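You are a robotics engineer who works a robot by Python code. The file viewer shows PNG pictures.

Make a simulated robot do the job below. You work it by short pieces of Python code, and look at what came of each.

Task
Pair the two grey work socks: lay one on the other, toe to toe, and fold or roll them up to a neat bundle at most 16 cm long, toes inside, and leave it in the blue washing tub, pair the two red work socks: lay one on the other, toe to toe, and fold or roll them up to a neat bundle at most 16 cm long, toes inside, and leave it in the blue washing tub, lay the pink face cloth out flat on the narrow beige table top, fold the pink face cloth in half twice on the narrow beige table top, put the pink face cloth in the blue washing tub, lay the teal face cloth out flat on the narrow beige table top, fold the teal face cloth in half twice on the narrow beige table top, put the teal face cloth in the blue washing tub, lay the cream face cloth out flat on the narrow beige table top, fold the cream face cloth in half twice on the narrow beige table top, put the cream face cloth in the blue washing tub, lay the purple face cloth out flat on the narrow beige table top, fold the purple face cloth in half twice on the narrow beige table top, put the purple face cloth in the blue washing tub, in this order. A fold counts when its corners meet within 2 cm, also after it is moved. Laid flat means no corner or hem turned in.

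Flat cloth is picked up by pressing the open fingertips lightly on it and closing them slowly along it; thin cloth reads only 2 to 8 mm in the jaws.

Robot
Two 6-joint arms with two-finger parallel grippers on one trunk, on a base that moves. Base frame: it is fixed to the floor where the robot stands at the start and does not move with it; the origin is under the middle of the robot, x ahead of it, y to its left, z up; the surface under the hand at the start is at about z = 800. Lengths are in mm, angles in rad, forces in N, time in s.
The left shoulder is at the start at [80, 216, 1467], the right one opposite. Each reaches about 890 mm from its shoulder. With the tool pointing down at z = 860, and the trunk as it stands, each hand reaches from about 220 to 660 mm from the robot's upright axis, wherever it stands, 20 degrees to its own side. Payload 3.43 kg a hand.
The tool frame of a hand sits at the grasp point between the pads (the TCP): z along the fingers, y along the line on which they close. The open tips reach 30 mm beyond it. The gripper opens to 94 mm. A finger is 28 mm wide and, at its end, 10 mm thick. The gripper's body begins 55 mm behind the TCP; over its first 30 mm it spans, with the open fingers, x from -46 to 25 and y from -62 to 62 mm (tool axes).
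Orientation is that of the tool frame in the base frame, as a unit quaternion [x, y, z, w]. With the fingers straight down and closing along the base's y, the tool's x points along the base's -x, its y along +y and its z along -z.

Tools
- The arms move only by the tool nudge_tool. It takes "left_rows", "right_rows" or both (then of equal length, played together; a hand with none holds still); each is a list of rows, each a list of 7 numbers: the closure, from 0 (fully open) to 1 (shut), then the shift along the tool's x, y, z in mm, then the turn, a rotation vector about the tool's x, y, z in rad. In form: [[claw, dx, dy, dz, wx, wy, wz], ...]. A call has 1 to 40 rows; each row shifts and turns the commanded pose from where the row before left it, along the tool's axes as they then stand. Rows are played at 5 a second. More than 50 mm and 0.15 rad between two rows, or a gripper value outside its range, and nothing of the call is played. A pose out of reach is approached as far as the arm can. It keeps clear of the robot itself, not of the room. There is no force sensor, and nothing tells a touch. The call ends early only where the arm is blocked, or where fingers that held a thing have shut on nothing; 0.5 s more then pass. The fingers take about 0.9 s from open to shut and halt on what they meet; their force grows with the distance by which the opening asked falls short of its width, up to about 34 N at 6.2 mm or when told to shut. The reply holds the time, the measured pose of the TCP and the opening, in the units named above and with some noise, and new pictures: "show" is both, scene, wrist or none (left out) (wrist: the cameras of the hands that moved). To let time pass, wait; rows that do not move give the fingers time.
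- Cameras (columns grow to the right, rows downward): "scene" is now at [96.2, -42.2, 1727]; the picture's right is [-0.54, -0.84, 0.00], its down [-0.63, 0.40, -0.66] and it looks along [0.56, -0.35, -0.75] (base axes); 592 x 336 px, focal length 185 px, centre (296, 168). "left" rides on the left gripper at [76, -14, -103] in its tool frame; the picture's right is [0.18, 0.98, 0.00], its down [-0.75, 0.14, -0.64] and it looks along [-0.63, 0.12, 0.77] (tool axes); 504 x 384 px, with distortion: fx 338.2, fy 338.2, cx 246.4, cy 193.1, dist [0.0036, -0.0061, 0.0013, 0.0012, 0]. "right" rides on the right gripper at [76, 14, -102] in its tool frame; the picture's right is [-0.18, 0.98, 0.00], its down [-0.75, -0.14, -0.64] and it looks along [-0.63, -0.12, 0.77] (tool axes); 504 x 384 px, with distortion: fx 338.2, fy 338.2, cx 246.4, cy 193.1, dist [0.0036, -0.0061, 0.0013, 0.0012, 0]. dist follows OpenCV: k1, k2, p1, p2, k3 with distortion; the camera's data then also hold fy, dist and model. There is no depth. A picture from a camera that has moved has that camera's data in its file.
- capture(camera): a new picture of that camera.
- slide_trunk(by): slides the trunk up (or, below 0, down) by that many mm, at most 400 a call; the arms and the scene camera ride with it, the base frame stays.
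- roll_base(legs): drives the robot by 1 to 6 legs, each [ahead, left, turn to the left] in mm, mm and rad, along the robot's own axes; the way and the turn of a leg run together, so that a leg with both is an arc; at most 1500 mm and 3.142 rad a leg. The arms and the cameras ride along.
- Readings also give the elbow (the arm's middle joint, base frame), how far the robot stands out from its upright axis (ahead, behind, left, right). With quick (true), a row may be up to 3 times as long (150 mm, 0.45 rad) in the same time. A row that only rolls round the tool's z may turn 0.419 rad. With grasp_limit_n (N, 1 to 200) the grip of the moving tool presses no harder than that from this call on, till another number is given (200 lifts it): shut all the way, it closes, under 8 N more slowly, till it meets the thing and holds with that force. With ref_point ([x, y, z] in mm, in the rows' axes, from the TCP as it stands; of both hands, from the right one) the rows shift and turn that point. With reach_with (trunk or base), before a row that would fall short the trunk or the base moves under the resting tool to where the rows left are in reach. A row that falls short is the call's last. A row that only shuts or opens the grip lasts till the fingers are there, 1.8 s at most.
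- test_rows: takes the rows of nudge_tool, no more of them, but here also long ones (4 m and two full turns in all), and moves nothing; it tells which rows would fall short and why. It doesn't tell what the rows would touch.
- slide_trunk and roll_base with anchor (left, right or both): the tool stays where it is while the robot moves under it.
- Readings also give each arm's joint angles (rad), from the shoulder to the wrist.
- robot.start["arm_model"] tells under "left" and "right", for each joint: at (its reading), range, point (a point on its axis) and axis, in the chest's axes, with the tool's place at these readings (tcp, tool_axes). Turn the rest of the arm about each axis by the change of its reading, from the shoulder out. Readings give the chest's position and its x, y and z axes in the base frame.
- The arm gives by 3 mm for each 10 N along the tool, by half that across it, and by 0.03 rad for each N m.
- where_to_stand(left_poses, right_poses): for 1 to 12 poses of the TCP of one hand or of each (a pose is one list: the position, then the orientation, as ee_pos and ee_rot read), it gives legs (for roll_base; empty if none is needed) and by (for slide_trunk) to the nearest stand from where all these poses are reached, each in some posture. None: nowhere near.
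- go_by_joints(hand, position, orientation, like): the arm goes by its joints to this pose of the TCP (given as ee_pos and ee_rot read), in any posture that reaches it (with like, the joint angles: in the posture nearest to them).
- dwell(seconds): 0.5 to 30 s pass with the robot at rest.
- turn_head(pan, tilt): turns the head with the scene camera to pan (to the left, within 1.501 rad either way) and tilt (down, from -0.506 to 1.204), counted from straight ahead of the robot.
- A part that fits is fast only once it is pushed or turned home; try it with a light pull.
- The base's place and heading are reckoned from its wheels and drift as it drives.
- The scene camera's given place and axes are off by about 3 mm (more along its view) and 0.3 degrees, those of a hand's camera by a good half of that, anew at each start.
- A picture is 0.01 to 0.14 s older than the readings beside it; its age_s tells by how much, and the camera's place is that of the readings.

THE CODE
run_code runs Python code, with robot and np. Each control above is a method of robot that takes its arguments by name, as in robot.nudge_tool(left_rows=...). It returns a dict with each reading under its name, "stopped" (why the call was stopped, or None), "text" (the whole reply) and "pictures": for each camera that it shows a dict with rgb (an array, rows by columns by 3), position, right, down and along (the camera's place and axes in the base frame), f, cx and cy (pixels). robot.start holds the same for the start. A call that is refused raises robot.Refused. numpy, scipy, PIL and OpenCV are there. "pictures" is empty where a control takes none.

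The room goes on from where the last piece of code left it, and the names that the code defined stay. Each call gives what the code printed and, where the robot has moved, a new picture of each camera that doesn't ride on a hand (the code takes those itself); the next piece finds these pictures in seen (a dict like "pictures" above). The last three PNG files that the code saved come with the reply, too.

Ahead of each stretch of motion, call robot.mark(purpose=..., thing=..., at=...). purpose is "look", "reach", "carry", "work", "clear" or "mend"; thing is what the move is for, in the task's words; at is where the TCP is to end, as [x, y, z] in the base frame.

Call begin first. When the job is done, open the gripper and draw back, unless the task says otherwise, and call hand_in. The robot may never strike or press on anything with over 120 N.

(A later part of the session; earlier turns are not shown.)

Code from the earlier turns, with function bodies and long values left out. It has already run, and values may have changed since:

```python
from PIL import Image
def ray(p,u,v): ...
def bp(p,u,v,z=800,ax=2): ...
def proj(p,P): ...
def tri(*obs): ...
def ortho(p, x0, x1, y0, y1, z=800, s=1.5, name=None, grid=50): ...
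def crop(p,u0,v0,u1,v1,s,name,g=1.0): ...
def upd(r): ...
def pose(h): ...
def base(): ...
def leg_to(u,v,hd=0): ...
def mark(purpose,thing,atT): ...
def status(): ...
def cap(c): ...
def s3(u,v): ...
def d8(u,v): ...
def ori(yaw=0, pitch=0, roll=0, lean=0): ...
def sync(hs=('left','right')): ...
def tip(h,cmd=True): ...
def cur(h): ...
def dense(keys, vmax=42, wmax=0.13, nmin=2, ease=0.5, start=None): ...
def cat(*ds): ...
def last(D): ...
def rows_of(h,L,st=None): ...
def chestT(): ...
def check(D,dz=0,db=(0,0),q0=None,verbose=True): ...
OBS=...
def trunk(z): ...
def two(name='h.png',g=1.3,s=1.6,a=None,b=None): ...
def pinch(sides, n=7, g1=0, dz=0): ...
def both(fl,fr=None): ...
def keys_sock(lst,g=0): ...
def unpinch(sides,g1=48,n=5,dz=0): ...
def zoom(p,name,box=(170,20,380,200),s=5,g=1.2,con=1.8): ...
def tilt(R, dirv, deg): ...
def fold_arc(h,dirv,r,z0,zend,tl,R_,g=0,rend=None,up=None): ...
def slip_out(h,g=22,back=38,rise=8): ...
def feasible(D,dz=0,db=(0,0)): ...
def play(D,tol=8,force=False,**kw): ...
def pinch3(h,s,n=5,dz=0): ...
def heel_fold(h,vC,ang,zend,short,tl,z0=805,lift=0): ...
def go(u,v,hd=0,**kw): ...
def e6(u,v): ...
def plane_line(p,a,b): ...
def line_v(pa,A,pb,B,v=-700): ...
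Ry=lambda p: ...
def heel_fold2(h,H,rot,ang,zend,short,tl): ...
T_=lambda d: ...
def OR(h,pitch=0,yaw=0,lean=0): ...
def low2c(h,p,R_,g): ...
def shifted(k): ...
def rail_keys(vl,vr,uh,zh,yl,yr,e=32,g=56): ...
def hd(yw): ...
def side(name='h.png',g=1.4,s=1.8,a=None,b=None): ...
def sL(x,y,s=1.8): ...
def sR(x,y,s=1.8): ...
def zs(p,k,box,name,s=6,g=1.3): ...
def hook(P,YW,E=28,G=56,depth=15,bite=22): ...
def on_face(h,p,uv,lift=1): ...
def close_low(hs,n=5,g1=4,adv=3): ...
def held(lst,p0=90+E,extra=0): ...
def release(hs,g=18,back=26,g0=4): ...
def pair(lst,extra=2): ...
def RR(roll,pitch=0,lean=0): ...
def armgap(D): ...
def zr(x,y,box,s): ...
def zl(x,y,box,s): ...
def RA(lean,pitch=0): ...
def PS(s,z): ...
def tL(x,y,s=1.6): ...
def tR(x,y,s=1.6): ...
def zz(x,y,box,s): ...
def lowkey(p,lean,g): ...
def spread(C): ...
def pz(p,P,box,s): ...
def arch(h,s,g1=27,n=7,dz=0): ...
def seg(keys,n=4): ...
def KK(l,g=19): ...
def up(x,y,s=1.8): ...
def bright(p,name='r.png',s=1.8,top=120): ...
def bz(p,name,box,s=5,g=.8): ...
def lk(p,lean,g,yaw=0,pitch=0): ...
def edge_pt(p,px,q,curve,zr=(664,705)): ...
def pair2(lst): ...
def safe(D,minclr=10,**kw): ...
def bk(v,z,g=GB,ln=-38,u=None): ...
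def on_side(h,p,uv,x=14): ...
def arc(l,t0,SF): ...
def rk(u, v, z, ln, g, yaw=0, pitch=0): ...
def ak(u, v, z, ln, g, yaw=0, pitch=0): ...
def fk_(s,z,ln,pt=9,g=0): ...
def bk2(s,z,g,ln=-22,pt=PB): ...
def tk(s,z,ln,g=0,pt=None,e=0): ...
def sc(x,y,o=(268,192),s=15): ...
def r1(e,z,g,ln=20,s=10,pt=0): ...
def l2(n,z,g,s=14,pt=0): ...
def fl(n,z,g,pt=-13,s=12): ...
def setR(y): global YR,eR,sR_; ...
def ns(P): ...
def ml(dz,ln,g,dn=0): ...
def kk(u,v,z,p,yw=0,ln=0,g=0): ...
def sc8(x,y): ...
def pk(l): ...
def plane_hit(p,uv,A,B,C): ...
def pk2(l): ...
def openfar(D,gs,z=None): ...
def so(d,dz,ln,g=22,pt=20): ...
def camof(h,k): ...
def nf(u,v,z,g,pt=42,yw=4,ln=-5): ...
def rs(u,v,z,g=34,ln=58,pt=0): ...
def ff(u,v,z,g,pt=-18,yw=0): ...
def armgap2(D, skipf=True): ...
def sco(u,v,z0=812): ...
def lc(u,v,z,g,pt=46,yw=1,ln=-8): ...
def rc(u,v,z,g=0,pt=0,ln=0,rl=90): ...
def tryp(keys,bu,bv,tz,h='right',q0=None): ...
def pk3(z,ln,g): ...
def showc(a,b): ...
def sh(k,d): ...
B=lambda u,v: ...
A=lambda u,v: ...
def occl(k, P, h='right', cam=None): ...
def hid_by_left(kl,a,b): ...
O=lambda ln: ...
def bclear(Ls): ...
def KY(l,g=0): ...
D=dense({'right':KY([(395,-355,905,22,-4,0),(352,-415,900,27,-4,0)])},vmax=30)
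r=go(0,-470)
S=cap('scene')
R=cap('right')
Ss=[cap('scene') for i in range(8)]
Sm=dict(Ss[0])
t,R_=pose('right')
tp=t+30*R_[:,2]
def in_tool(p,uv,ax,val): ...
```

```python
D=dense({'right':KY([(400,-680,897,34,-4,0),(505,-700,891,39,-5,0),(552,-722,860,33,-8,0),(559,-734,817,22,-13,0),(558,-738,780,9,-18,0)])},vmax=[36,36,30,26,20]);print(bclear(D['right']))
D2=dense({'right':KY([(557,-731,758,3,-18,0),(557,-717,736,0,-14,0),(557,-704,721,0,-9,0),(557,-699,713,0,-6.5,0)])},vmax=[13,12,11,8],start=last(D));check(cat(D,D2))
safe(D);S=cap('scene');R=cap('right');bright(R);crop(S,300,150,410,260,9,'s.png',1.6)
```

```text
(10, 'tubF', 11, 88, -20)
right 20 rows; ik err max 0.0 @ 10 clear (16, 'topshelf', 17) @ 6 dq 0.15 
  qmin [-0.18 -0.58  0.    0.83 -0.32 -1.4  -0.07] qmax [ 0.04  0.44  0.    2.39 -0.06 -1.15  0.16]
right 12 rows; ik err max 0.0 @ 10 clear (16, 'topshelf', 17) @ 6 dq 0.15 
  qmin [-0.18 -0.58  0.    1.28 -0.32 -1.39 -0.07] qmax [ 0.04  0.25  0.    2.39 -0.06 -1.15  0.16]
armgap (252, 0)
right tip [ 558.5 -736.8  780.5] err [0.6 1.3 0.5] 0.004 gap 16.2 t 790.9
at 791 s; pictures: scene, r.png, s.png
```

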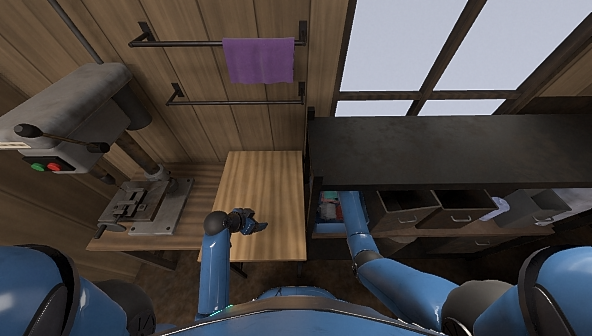

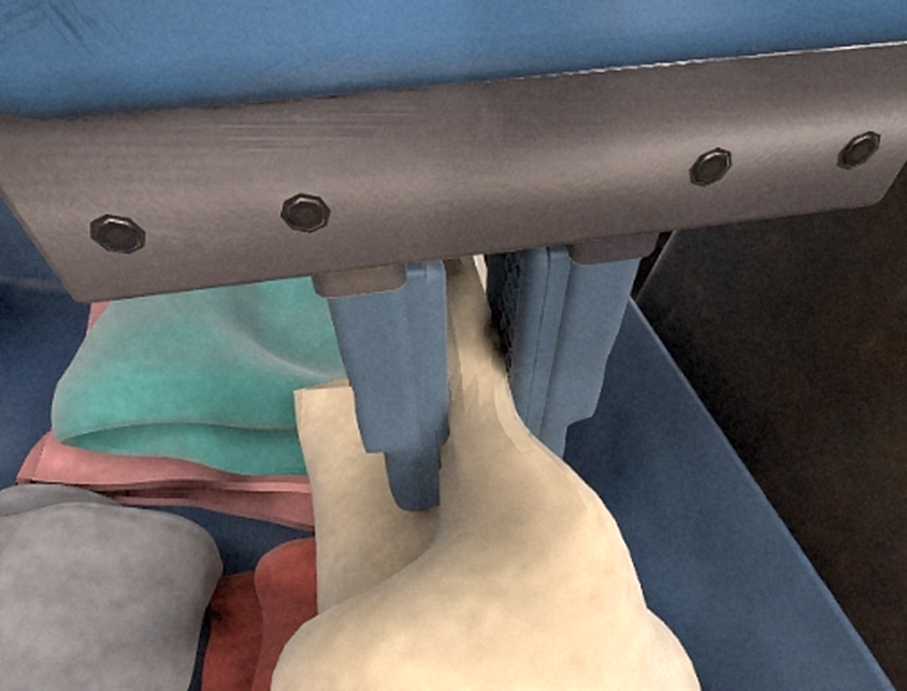

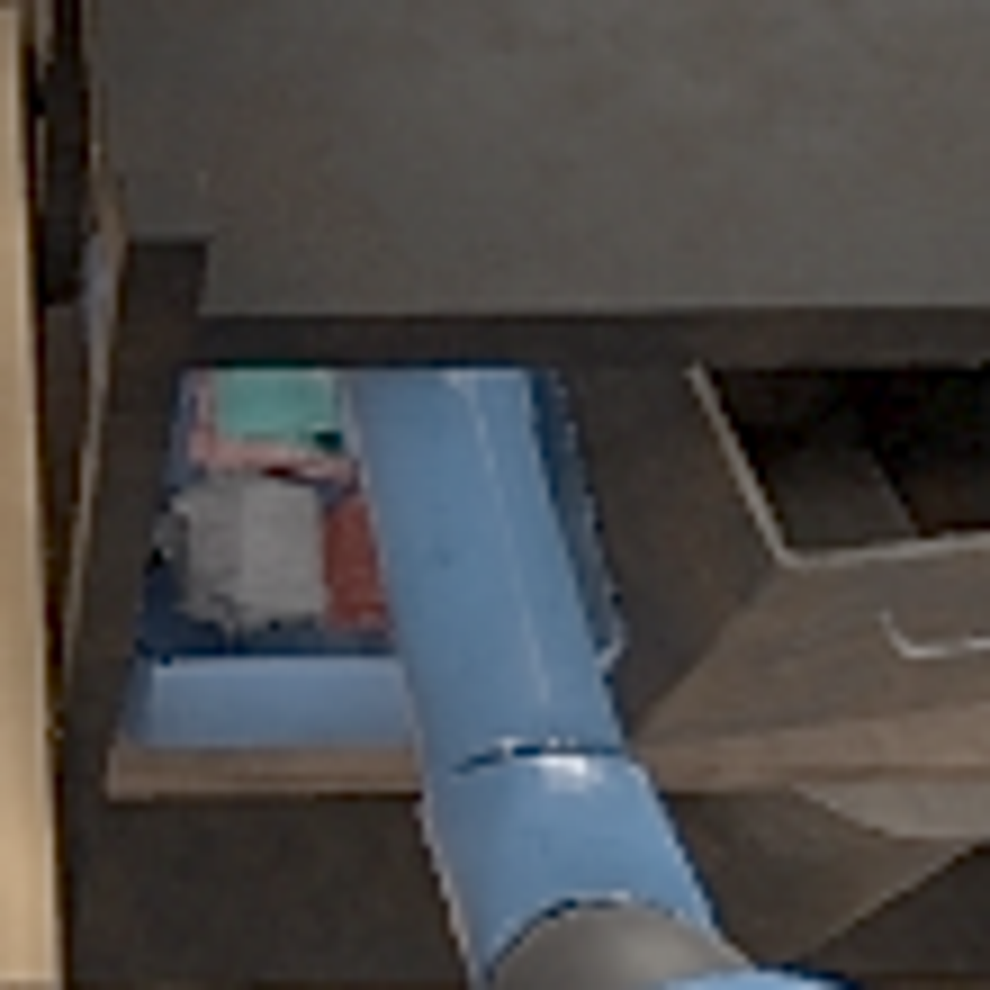

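```python
t,R_=pose('right');tp=t+30*R_[:,2];print(tp.round(1),R['position'].round())
def in_tool(p,uv,ax,val):
    o,d_=ray(p,*uv);n=R_[:,ax];X=o+d_*((tp+val*n-o)@n)/(d_@n);return (R_.T@(X-tp)).round().tolist(),X.round().tolist()
for x in(-45,-52,-60): print('corner',in_tool(R,up(295,390),0,x))
for z in(45,55,65): print('corner z',in_tool(R,up(295,390),2,z),'edge',in_tool(R,up(316,540),2,z),in_tool(R,up(318,610),2,z))
bz(R,'z.png',(250,0,420,200),5,g=.8)
for nm,a,b in(('grey back right',(215,548),(318,487)),('red back left',(262,562),(345,497)),('pink left',(20,480),(190,460))):
    print(nm,tri((R,*up(*a)),(Sm,*sc(*b,(300,150),9))))
```

```text
[ 558.5 -736.8  780.5] [ 463. -687.  890.]
corner ([-45.0, 45.0, 26.0], [607.0, -700.0, 749.0])
corner ([-52.0, 47.0, 35.0], [615.0, -700.0, 741.0])
corner ([-60.0, 49.0, 46.0], [625.0, -701.0, 731.0])
corner z ([-60.0, 49.0, 45.0], [624.0, -701.0, 732.0]) edge ([-3.0, 44.0, 45.0], [568.0, -709.0, 725.0]) ([18.0, 44.0, 45.0], [548.0, -710.0, 722.0])
corner z ([-67.0, 51.0, 55.0], [634.0, -702.0, 723.0]) edge ([-7.0, 45.0, 55.0], [574.0, -710.0, 716.0]) ([14.0, 45.0, 55.0], [553.0, -711.0, 713.0])
corner z ([-75.0, 53.0, 65.0], [643.0, -703.0, 714.0]) edge ([-11.0, 47.0, 65.0], [580.0, -712.0, 707.0]) ([11.0, 47.0, 65.0], [558.0, -713.0, 703.0])
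grey back right (array([ 590.69717618, -681.93107111,  695.03861592]), [array([-4.1,  8.9]), array([-0.3,  0.9])])
red back left (array([ 582.2244326 , -697.09057555,  699.08532142]), [array([-3.7,  8.3]), array([-0.3,  0.8])])
pink left (array([ 628.55488668, -608.69587357,  671.11400208]), [array([ 0., -0.]), array([ 0., -0.])])
at 791 s; pictures: z.png
```

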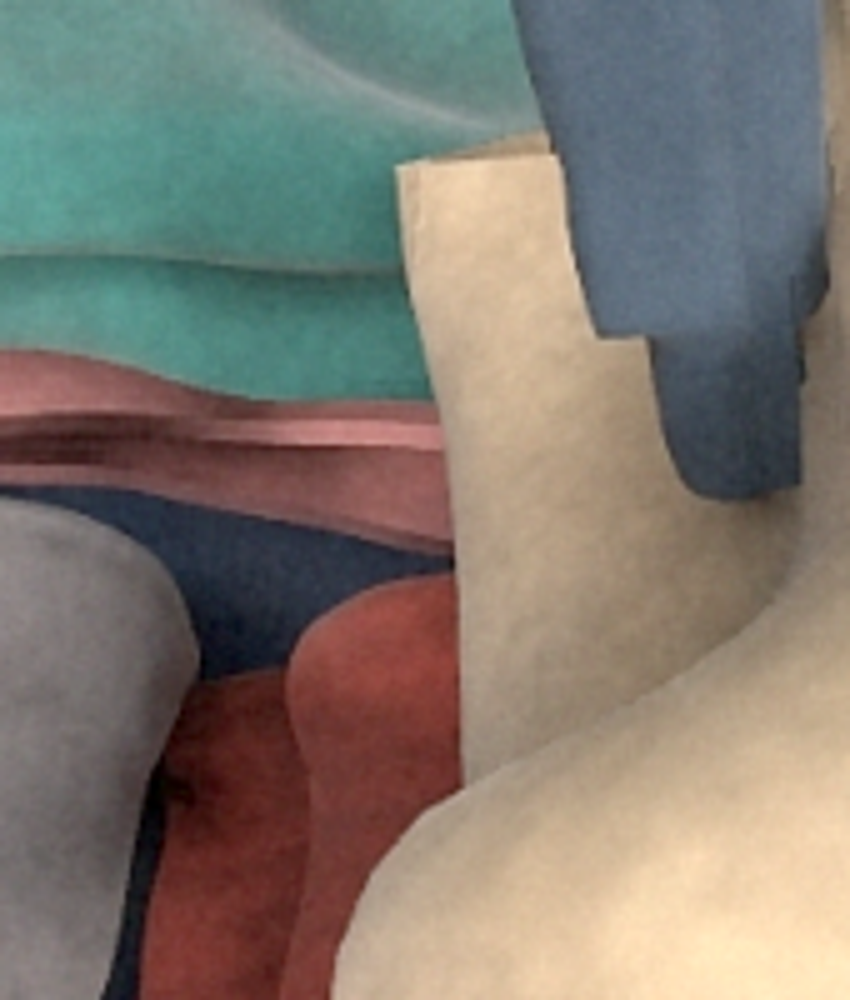

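```python
L=cap('left');bright(L,'l.png');Rs=[cap('right') for i in range(6)];R=dict(Rs[0]);R['rgb']=np.mean([s['rgb'] for s in Rs],0).round().astype(np.uint8);Rt1=R
ims=[]
for z in(695,710,725):
    a=ortho(R,490,640,-740,-580,z,2.8,grid=20).astype(float);b=ortho(Sm,490,640,-740,-580,z,2.8,grid=20).astype(float)
    ims.append(np.vstack([255*(a/255)**.6,255*(b/255)**.6]).astype(np.uint8))
Image.fromarray(np.hstack(ims)).save('o.png')
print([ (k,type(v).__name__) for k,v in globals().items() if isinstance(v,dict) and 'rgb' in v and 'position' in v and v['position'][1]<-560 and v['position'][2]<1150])
for k,v in list(globals().items()):
    if isinstance(v,dict) and 'rgb' in v and 'position' in v and v['position'][1]<-560 and v['position'][2]<1150: print(k,v['position'].round(),proj(v,(550,-740,705)).round())
```

```text
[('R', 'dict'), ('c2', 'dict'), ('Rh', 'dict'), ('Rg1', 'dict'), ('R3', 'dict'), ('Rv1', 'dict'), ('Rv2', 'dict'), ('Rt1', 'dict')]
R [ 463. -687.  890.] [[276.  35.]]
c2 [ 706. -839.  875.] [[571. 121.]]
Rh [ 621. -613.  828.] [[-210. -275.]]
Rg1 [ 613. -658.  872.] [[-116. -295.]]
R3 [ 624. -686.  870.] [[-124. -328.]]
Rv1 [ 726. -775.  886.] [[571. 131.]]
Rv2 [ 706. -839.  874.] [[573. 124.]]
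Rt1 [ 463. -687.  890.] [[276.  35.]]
at 791 s; pictures: l.png, o.png
```

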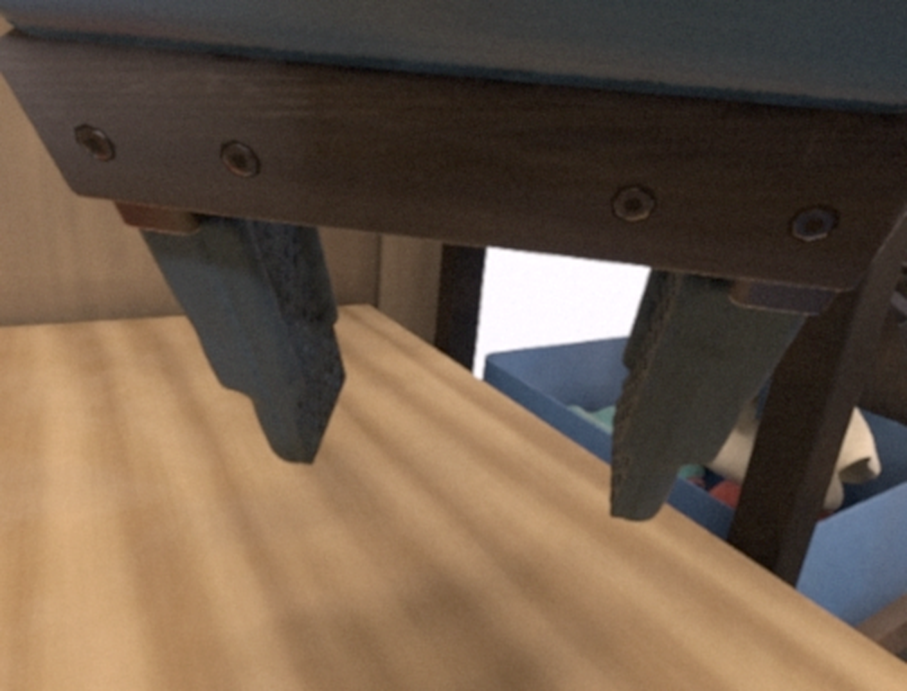

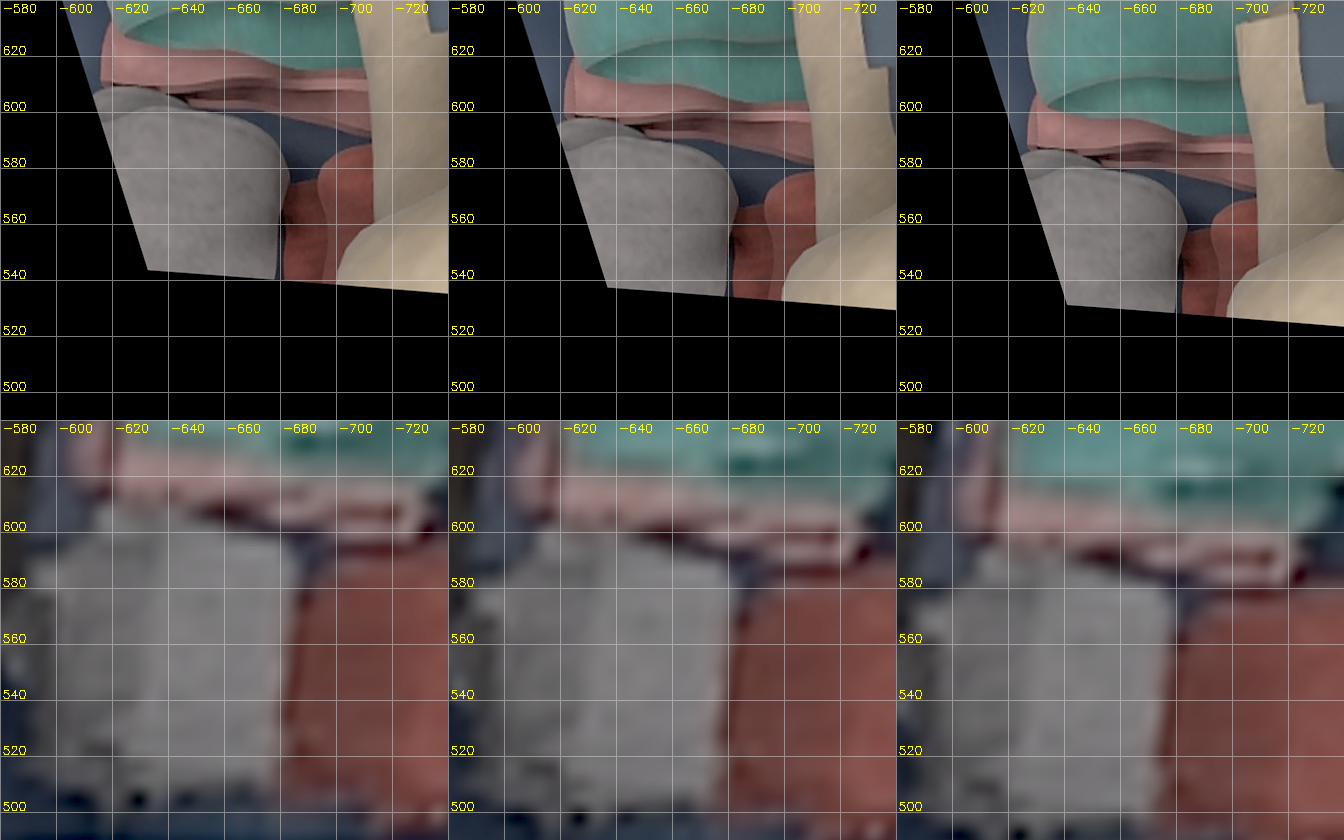

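```python
Ls_=[cap('left') for i in range(8)];L=dict(Ls_[0]);L['rgb']=np.mean([s['rgb'] for s in Ls_],0).round().astype(np.uint8)
b6=(5,85,140,180);bz(L,'l.png',b6,10,g=.6)
print(L['position'].round())
for P in((568,-709,725),(574,-710,716),(580,-712,707),(615,-700,741),(582,-700,699),(580,-720,715),(580,-740,710)): print(P,pz(L,np.array(P,float),b6,10))
```

```text
[ 297. -230.  987.]
(568, -709, 725) [447. 613.]
(574, -710, 716) [405. 642.]
(580, -712, 707) [369. 668.]
(615, -700, 741) [195. 404.]
(582, -700, 699) [302. 719.]
(580, -720, 715) [411. 617.]
(580, -740, 710) [478. 619.]
at 791 s; pictures: l.png
```

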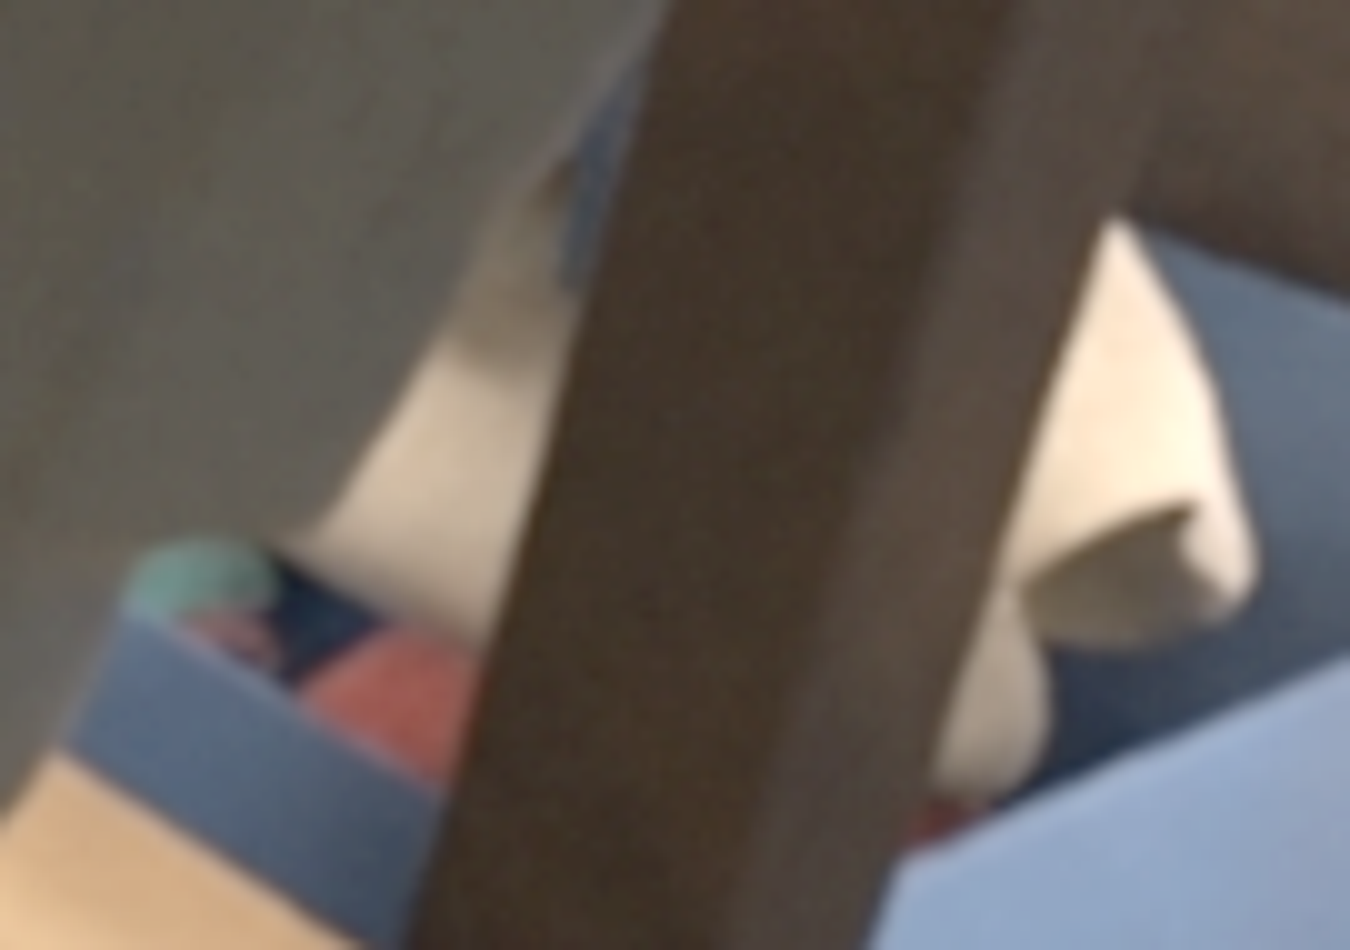

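```python
D=dense({'right':KY([(556,-742,787,0,-18,0)])},vmax=12,wmax=.07)
safe(D);R=cap('right');L=cap('left');bright(R);bz(L,'l.png',b6,8,g=.6)
```

```text
right 4 rows; ik err max 0.0 @ 2 clear (39, 'topshelf', 13) @ 3 dq 0.05 
  qmin [-0.03  0.27  0.    1.16 -0.32 -1.53  0.03] qmax [-0.02  0.36  0.    1.26 -0.31 -1.41  0.04]
armgap (278, 0)
right tip [ 556.9 -741.   787.3] err [0.8 1.  0.3] 0.003 gap 16.2 t 792.2
at 792 s; pictures: scene, r.png, l.png
```

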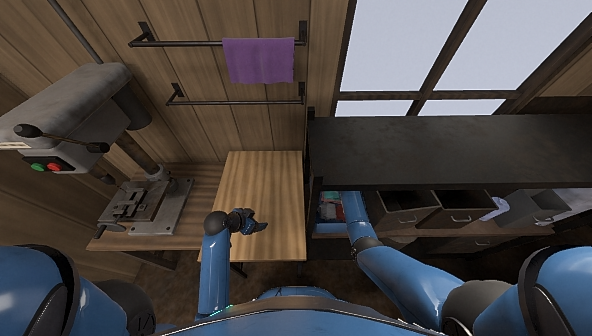

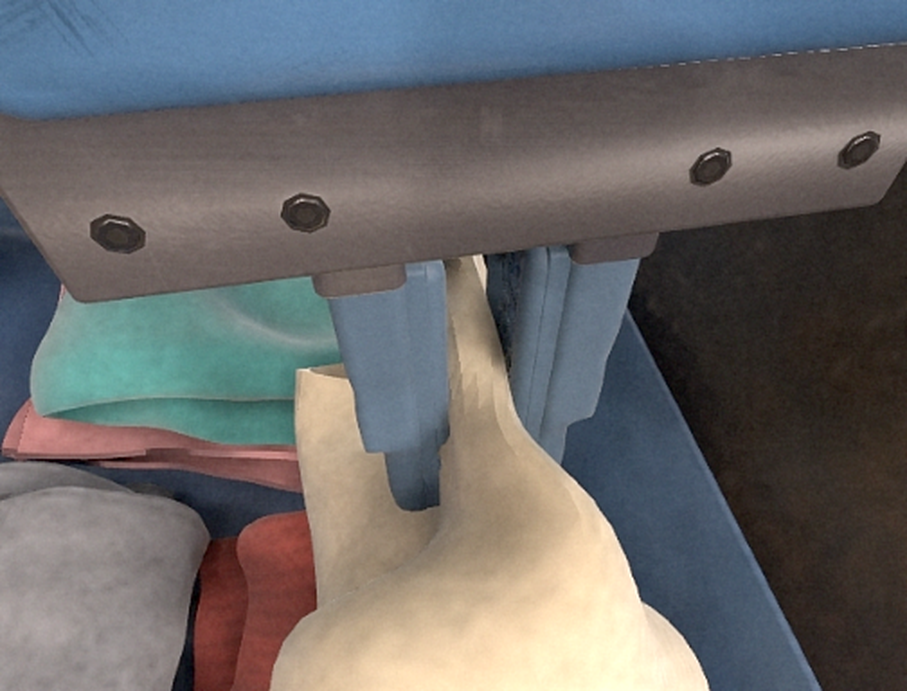

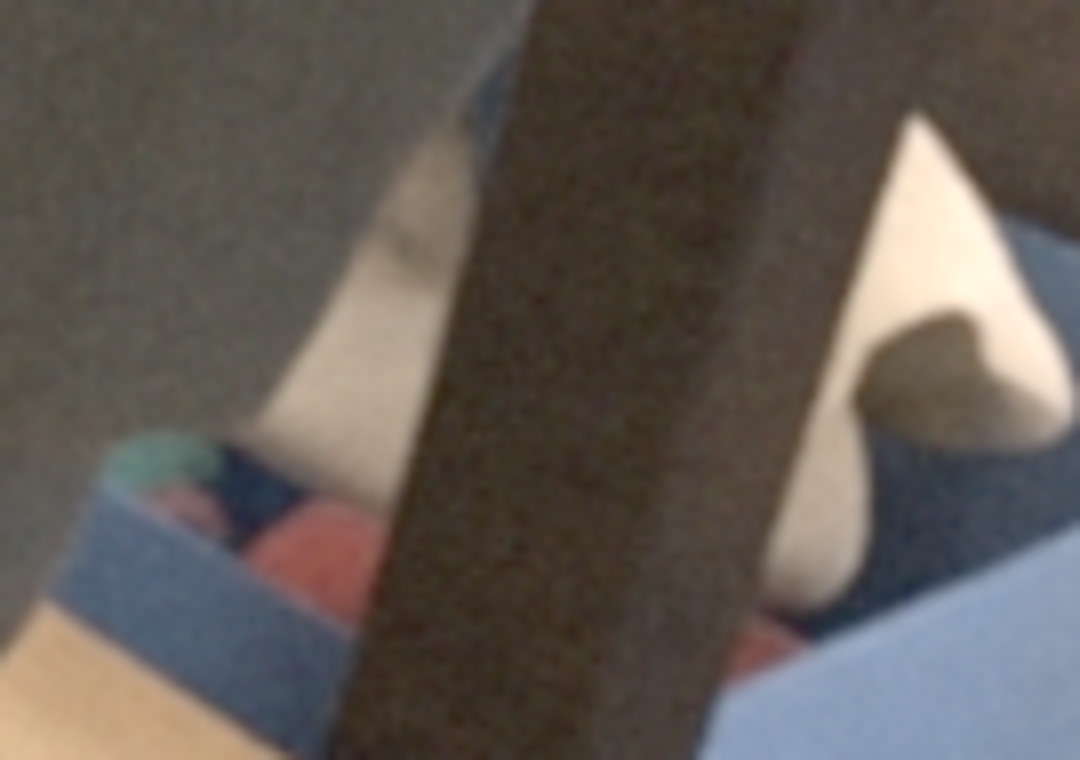

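```python
Ls_=[cap('left') for i in range(8)];L=dict(Ls_[0]);L['rgb']=np.mean([s['rgb'] for s in Ls_],0).round().astype(np.uint8);bz(L,'l.png',b6,10,g=.6)
for nm,q in(('lobe',(795,606)),('red front',(765,622)),('red back top',(325,500)),('red back 2',(375,515)),('L1 edge',(324,480)),('L1 corner',(215,432)),('crease near',(1060,420))):
    print(nm,[bp(L,*zz(*q,b6,8),v,1).round().tolist() for v in(-705,-720,-735,-750,-765)])
print('R: L1 corner',[bp(R,*up(297,369),z).round().tolist() for z in(720,730,740)],'edge',[bp(R,*up(315,560),z).round().tolist() for z in(715,725,735)])
print('red back',[bp(R,*up(290,512),z).round().tolist() for z in(700,710,720)])
for nm,a,b in(('red corner',(243,530),(262,562)),('grey corner',(207,530),(218,555))): print(nm,tri((R,*up(*a)),(Rt1,*up(*b))))
```

```text
lobe [[484.0, -705.0, 750.0], [490.0, -720.0, 743.0], [496.0, -735.0, 735.0], [502.0, -750.0, 728.0], [508.0, -765.0, 720.0]]
red front [[488.0, -705.0, 745.0], [494.0, -720.0, 737.0], [500.0, -735.0, 729.0], [506.0, -750.0, 722.0], [512.0, -765.0, 714.0]]
red back top [[572.0, -705.0, 722.0], [580.0, -720.0, 713.0], [589.0, -735.0, 705.0], [598.0, -750.0, 696.0], [606.0, -765.0, 688.0]]
red back 2 [[561.0, -705.0, 724.0], [569.0, -720.0, 716.0], [578.0, -735.0, 708.0], [586.0, -750.0, 699.0], [594.0, -765.0, 691.0]]
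L1 edge [[573.0, -705.0, 726.0], [582.0, -720.0, 717.0], [590.0, -735.0, 709.0], [599.0, -750.0, 701.0], [608.0, -765.0, 692.0]]
L1 corner [[599.0, -705.0, 723.0], [608.0, -720.0, 714.0], [618.0, -735.0, 706.0], [627.0, -750.0, 697.0], [637.0, -765.0, 689.0]]
crease near [[457.0, -705.0, 801.0], [462.0, -720.0, 796.0], [467.0, -735.0, 790.0], [472.0, -750.0, 784.0], [477.0, -765.0, 778.0]]
R: L1 corner [[634.0, -710.0, 720.0], [625.0, -709.0, 730.0], [617.0, -708.0, 740.0]] edge [[560.0, -715.0, 715.0], [556.0, -714.0, 725.0], [552.0, -712.0, 735.0]]
red back [[584.0, -709.0, 700.0], [579.0, -708.0, 710.0], [574.0, -707.0, 720.0]]
red corner (array([ 582.93993096, -694.92123759,  689.0440243 ]), [array([-1.3, -0. ]), array([1.3, 0.1])])
grey corner (array([ 576.29292403, -682.05979084,  704.54737377]), [array([ 0.7, -0.1]), array([-0.7,  0. ])])
at 793 s; pictures: l.png
```

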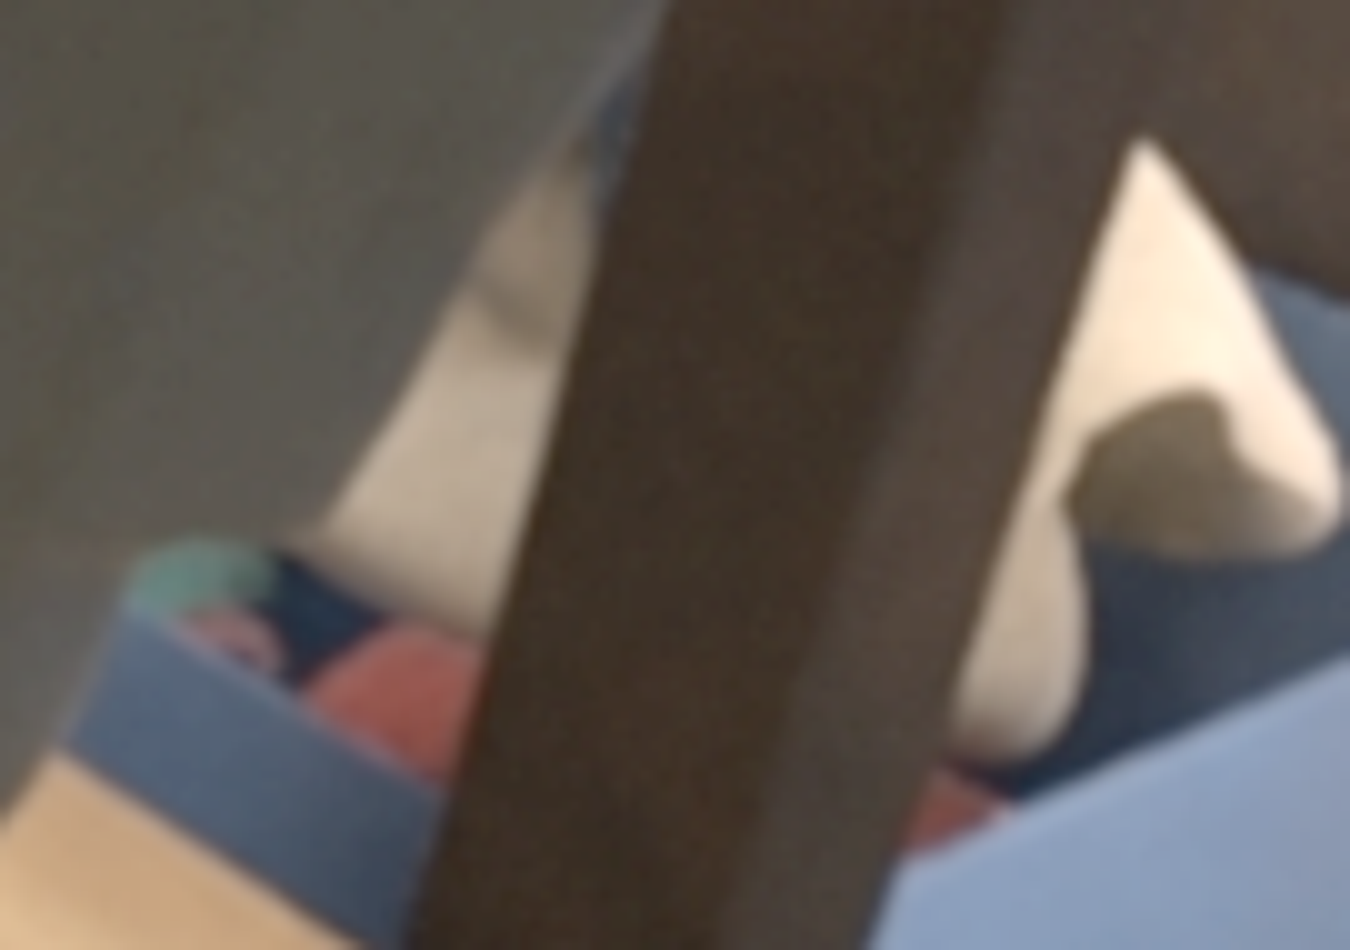

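```python
Rt2=R
D=dense({'right':KY([(555,-752,782,0,-18,0),(554,-755,769,0,-18,0)])},vmax=[10,7])
safe(D);R=cap('right');Ls_=[cap('left') for i in range(6)];L=dict(Ls_[0]);L['rgb']=np.mean([s['rgb'] for s in Ls_],0).round().astype(np.uint8);bright(R);bz(L,'l.png',b6,10,g=.6)
```

```text
right 5 rows; ik err max 0.0 @ 2 clear (41, 'topshelf', 13) @ 0 dq 0.02 
  qmin [-0.01  0.36  0.    1.09 -0.32 -1.52  0.02] qmax [ 0.01  0.37  0.    1.16 -0.31 -1.46  0.03]
armgap (283, 0)
right tip [ 554.1 -753.7  769.1] err [0.1 1.3 0.1] 0.003 gap 16.2 t 794.1
at 794 s; pictures: scene, r.png, l.png
```

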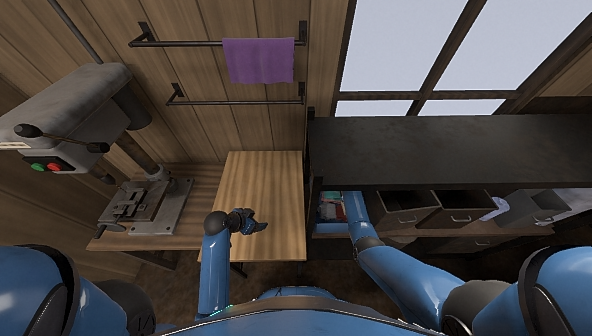

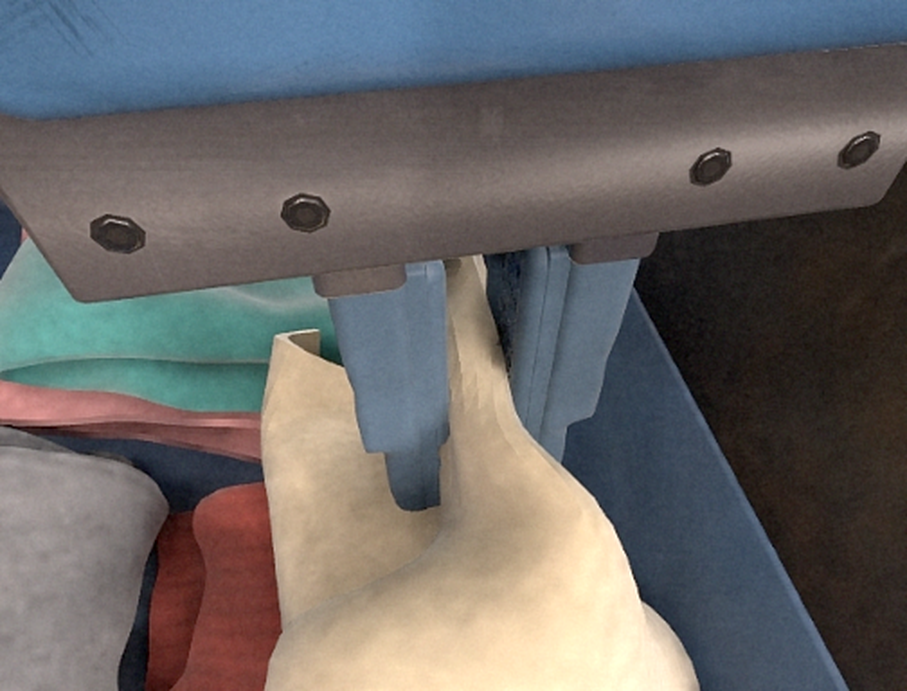

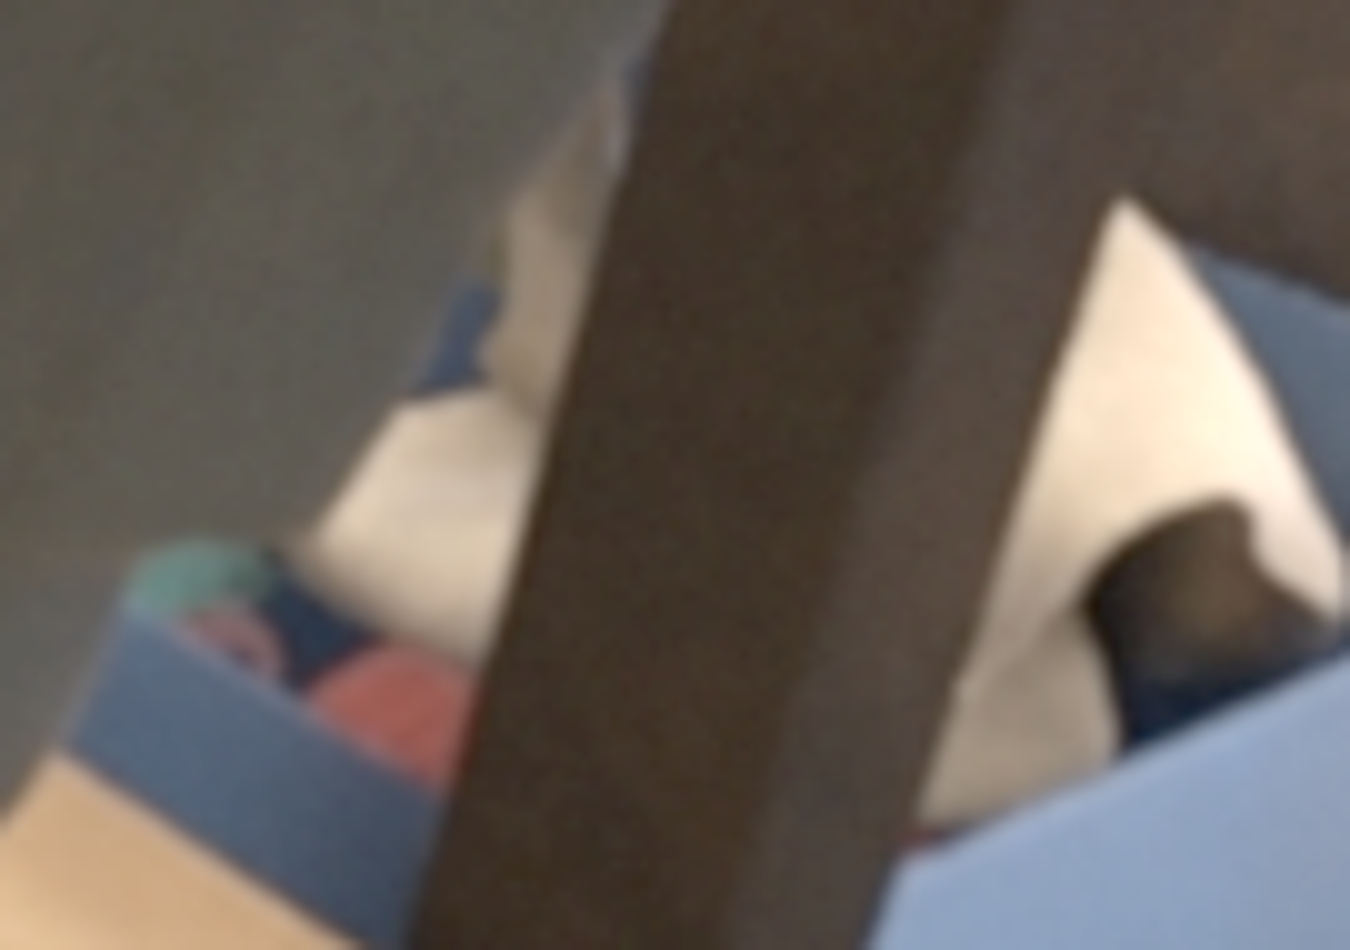

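```python
Rs=[cap('right') for i in range(6)];R=dict(Rs[0]);R['rgb']=np.mean([s['rgb'] for s in Rs],0).round().astype(np.uint8);Rt3=R
b7=(290,100,380,220);bz(R,'z.png',b7,8,g=.8)
for nm,q in(('corner',(318,330)),('bend',(275,336)),('hem at finger',(345,367)),('side edge',(320,355)),('bulge mid',(270,500))):
    print(nm,[bp(R,*up(*q),z).round().tolist() for z in(705,715,725,735,745)])
for nm,q in(('hem a',(395,405)),('hem b',(490,390)),('low sil',(300,560)),('low sil2',(430,650))):
    print(nm,[bp(L,*zz(*q,b6,10),v,1).round().tolist() for v in(-710,-720,-735,-750)])
```

```text
corner [[650.0, -731.0, 705.0], [640.0, -730.0, 715.0], [631.0, -728.0, 725.0], [622.0, -726.0, 735.0], [613.0, -724.0, 745.0]]
bend [[645.0, -715.0, 705.0], [636.0, -714.0, 715.0], [627.0, -713.0, 725.0], [618.0, -712.0, 735.0], [609.0, -711.0, 745.0]]
hem at finger [[631.0, -741.0, 705.0], [623.0, -739.0, 715.0], [614.0, -737.0, 725.0], [606.0, -734.0, 735.0], [598.0, -732.0, 745.0]]
side edge [[636.0, -732.0, 705.0], [628.0, -730.0, 715.0], [619.0, -728.0, 725.0], [611.0, -726.0, 735.0], [602.0, -725.0, 745.0]]
bulge mid [[575.0, -714.0, 705.0], [569.0, -713.0, 715.0], [564.0, -712.0, 725.0], [559.0, -711.0, 735.0], [554.0, -711.0, 745.0]]
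hem a [[586.0, -710.0, 753.0], [592.0, -720.0, 748.0], [601.0, -735.0, 741.0], [610.0, -750.0, 734.0]]
hem b [[571.0, -710.0, 763.0], [577.0, -720.0, 759.0], [586.0, -735.0, 752.0], [594.0, -750.0, 745.0]]
low sil [[596.0, -710.0, 719.0], [602.0, -720.0, 714.0], [611.0, -735.0, 705.0], [621.0, -750.0, 697.0]]
low sil2 [[570.0, -710.0, 717.0], [575.0, -720.0, 711.0], [584.0, -735.0, 703.0], [592.0, -750.0, 694.0]]
at 794 s; pictures: z.png
```

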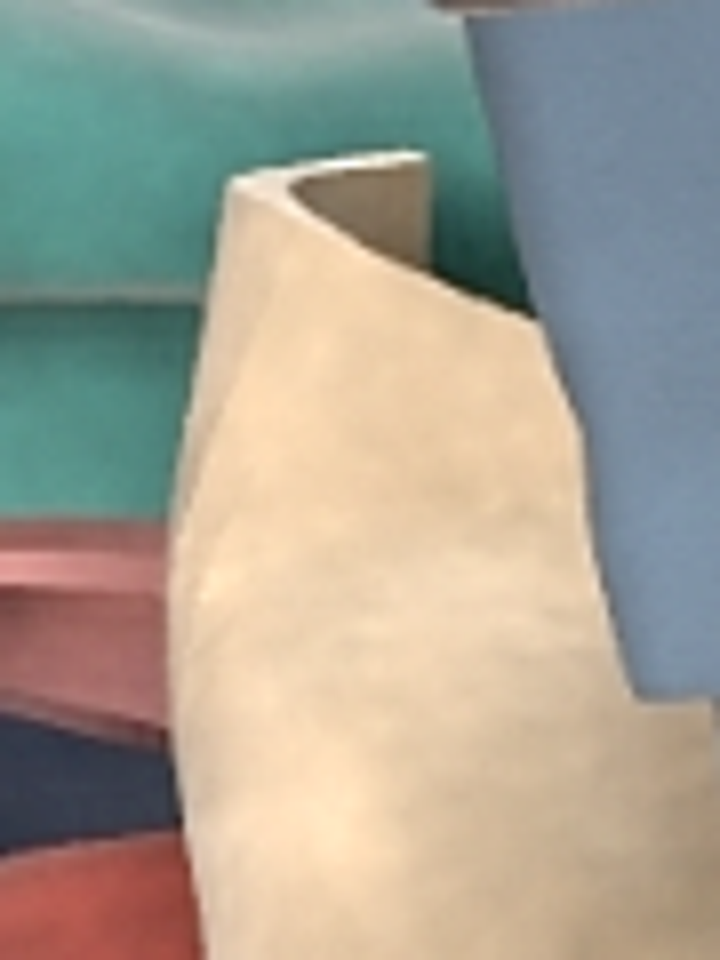

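```python
D=dense({'right':KY([(554,-735,772,0,-17,0),(554,-712,770,0,-14,0),(554,-695,760,0,-11,0)])},vmax=[10,11,11])
safe(D);R=cap('right');Ls_=[cap('left') for i in range(6)];L=dict(Ls_[0]);L['rgb']=np.mean([s['rgb'] for s in Ls_],0).round().astype(np.uint8);bright(R);bz(L,'l.png',b6,10,g=.6);S=cap('scene');crop(S,310,185,375,230,16,'s.png',1.7)
```

```text
right 7 rows; ik err max 0.0 @ 0 clear (46, 'topshelf', 13) @ 3 dq 0.03 
  qmin [-0.06  0.36  0.    1.08 -0.31 -1.49  0.03] qmax [-0.    0.37  0.    1.11 -0.19 -1.46  0.08]
armgap (268, 6)
right tip [ 554.5 -694.3  760.6] err [0.6 0.9 0.6] 0.007 gap 16.2 t 795.9
at 796 s; pictures: scene, r.png, l.png, s.png
```

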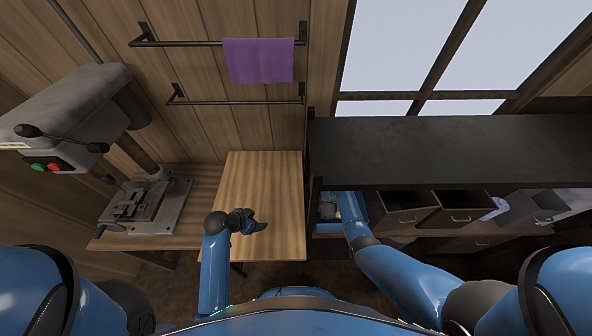

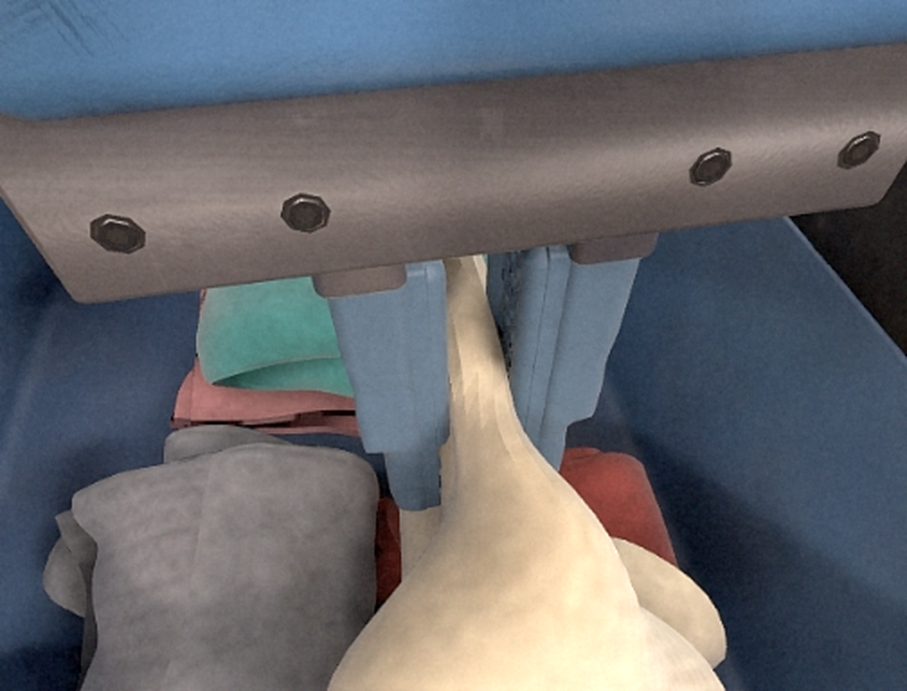

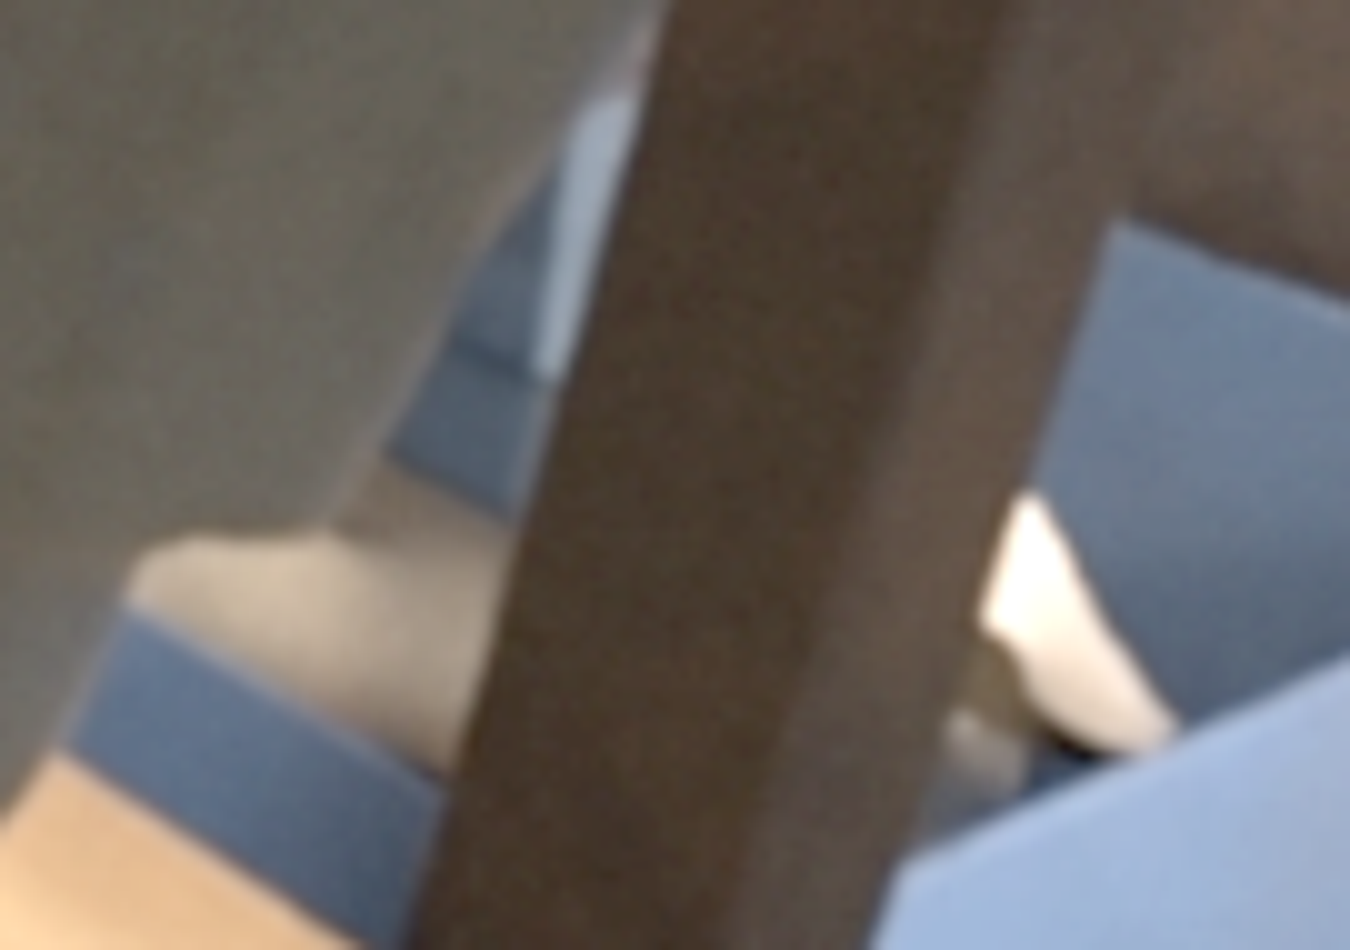

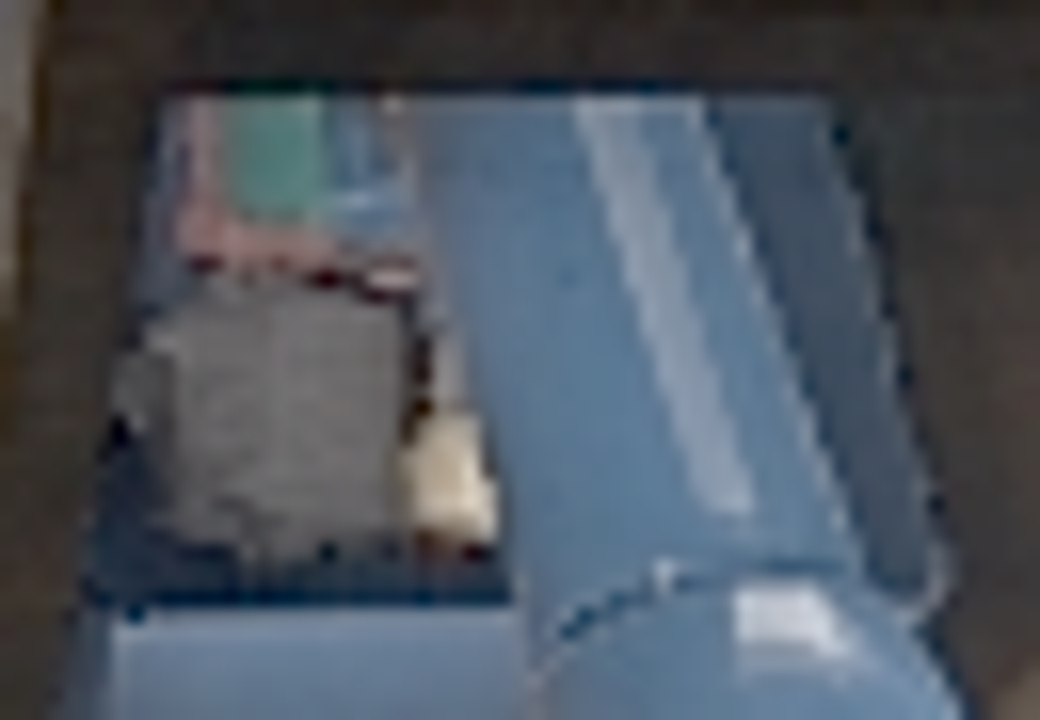

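```python
D=dense({'right':KY([(555,-683,745,0,-9,0),(555,-674,730,0,-7,0),(555,-670,720,0,-6,0)])},vmax=[11,10,7])
safe(D);R=cap('right');bright(R);S=cap('scene');crop(S,310,185,375,230,16,'s.png',1.7)
```

```text
right 7 rows; ik err max 0.0 @ 6 clear (33, 'tubL', 24) @ 6 dq 0.04 
  qmin [-0.07  0.37  0.    0.88 -0.18 -1.45  0.09] qmax [-0.06  0.42  0.    1.06 -0.11 -1.31  0.1 ]
armgap (264, 5)
right tip [ 555.4 -668.8  720.2] err [0.4 1.2 0.2] 0.003 gap 15.8 t 797.5
at 798 s; pictures: scene, r.png, s.png
```

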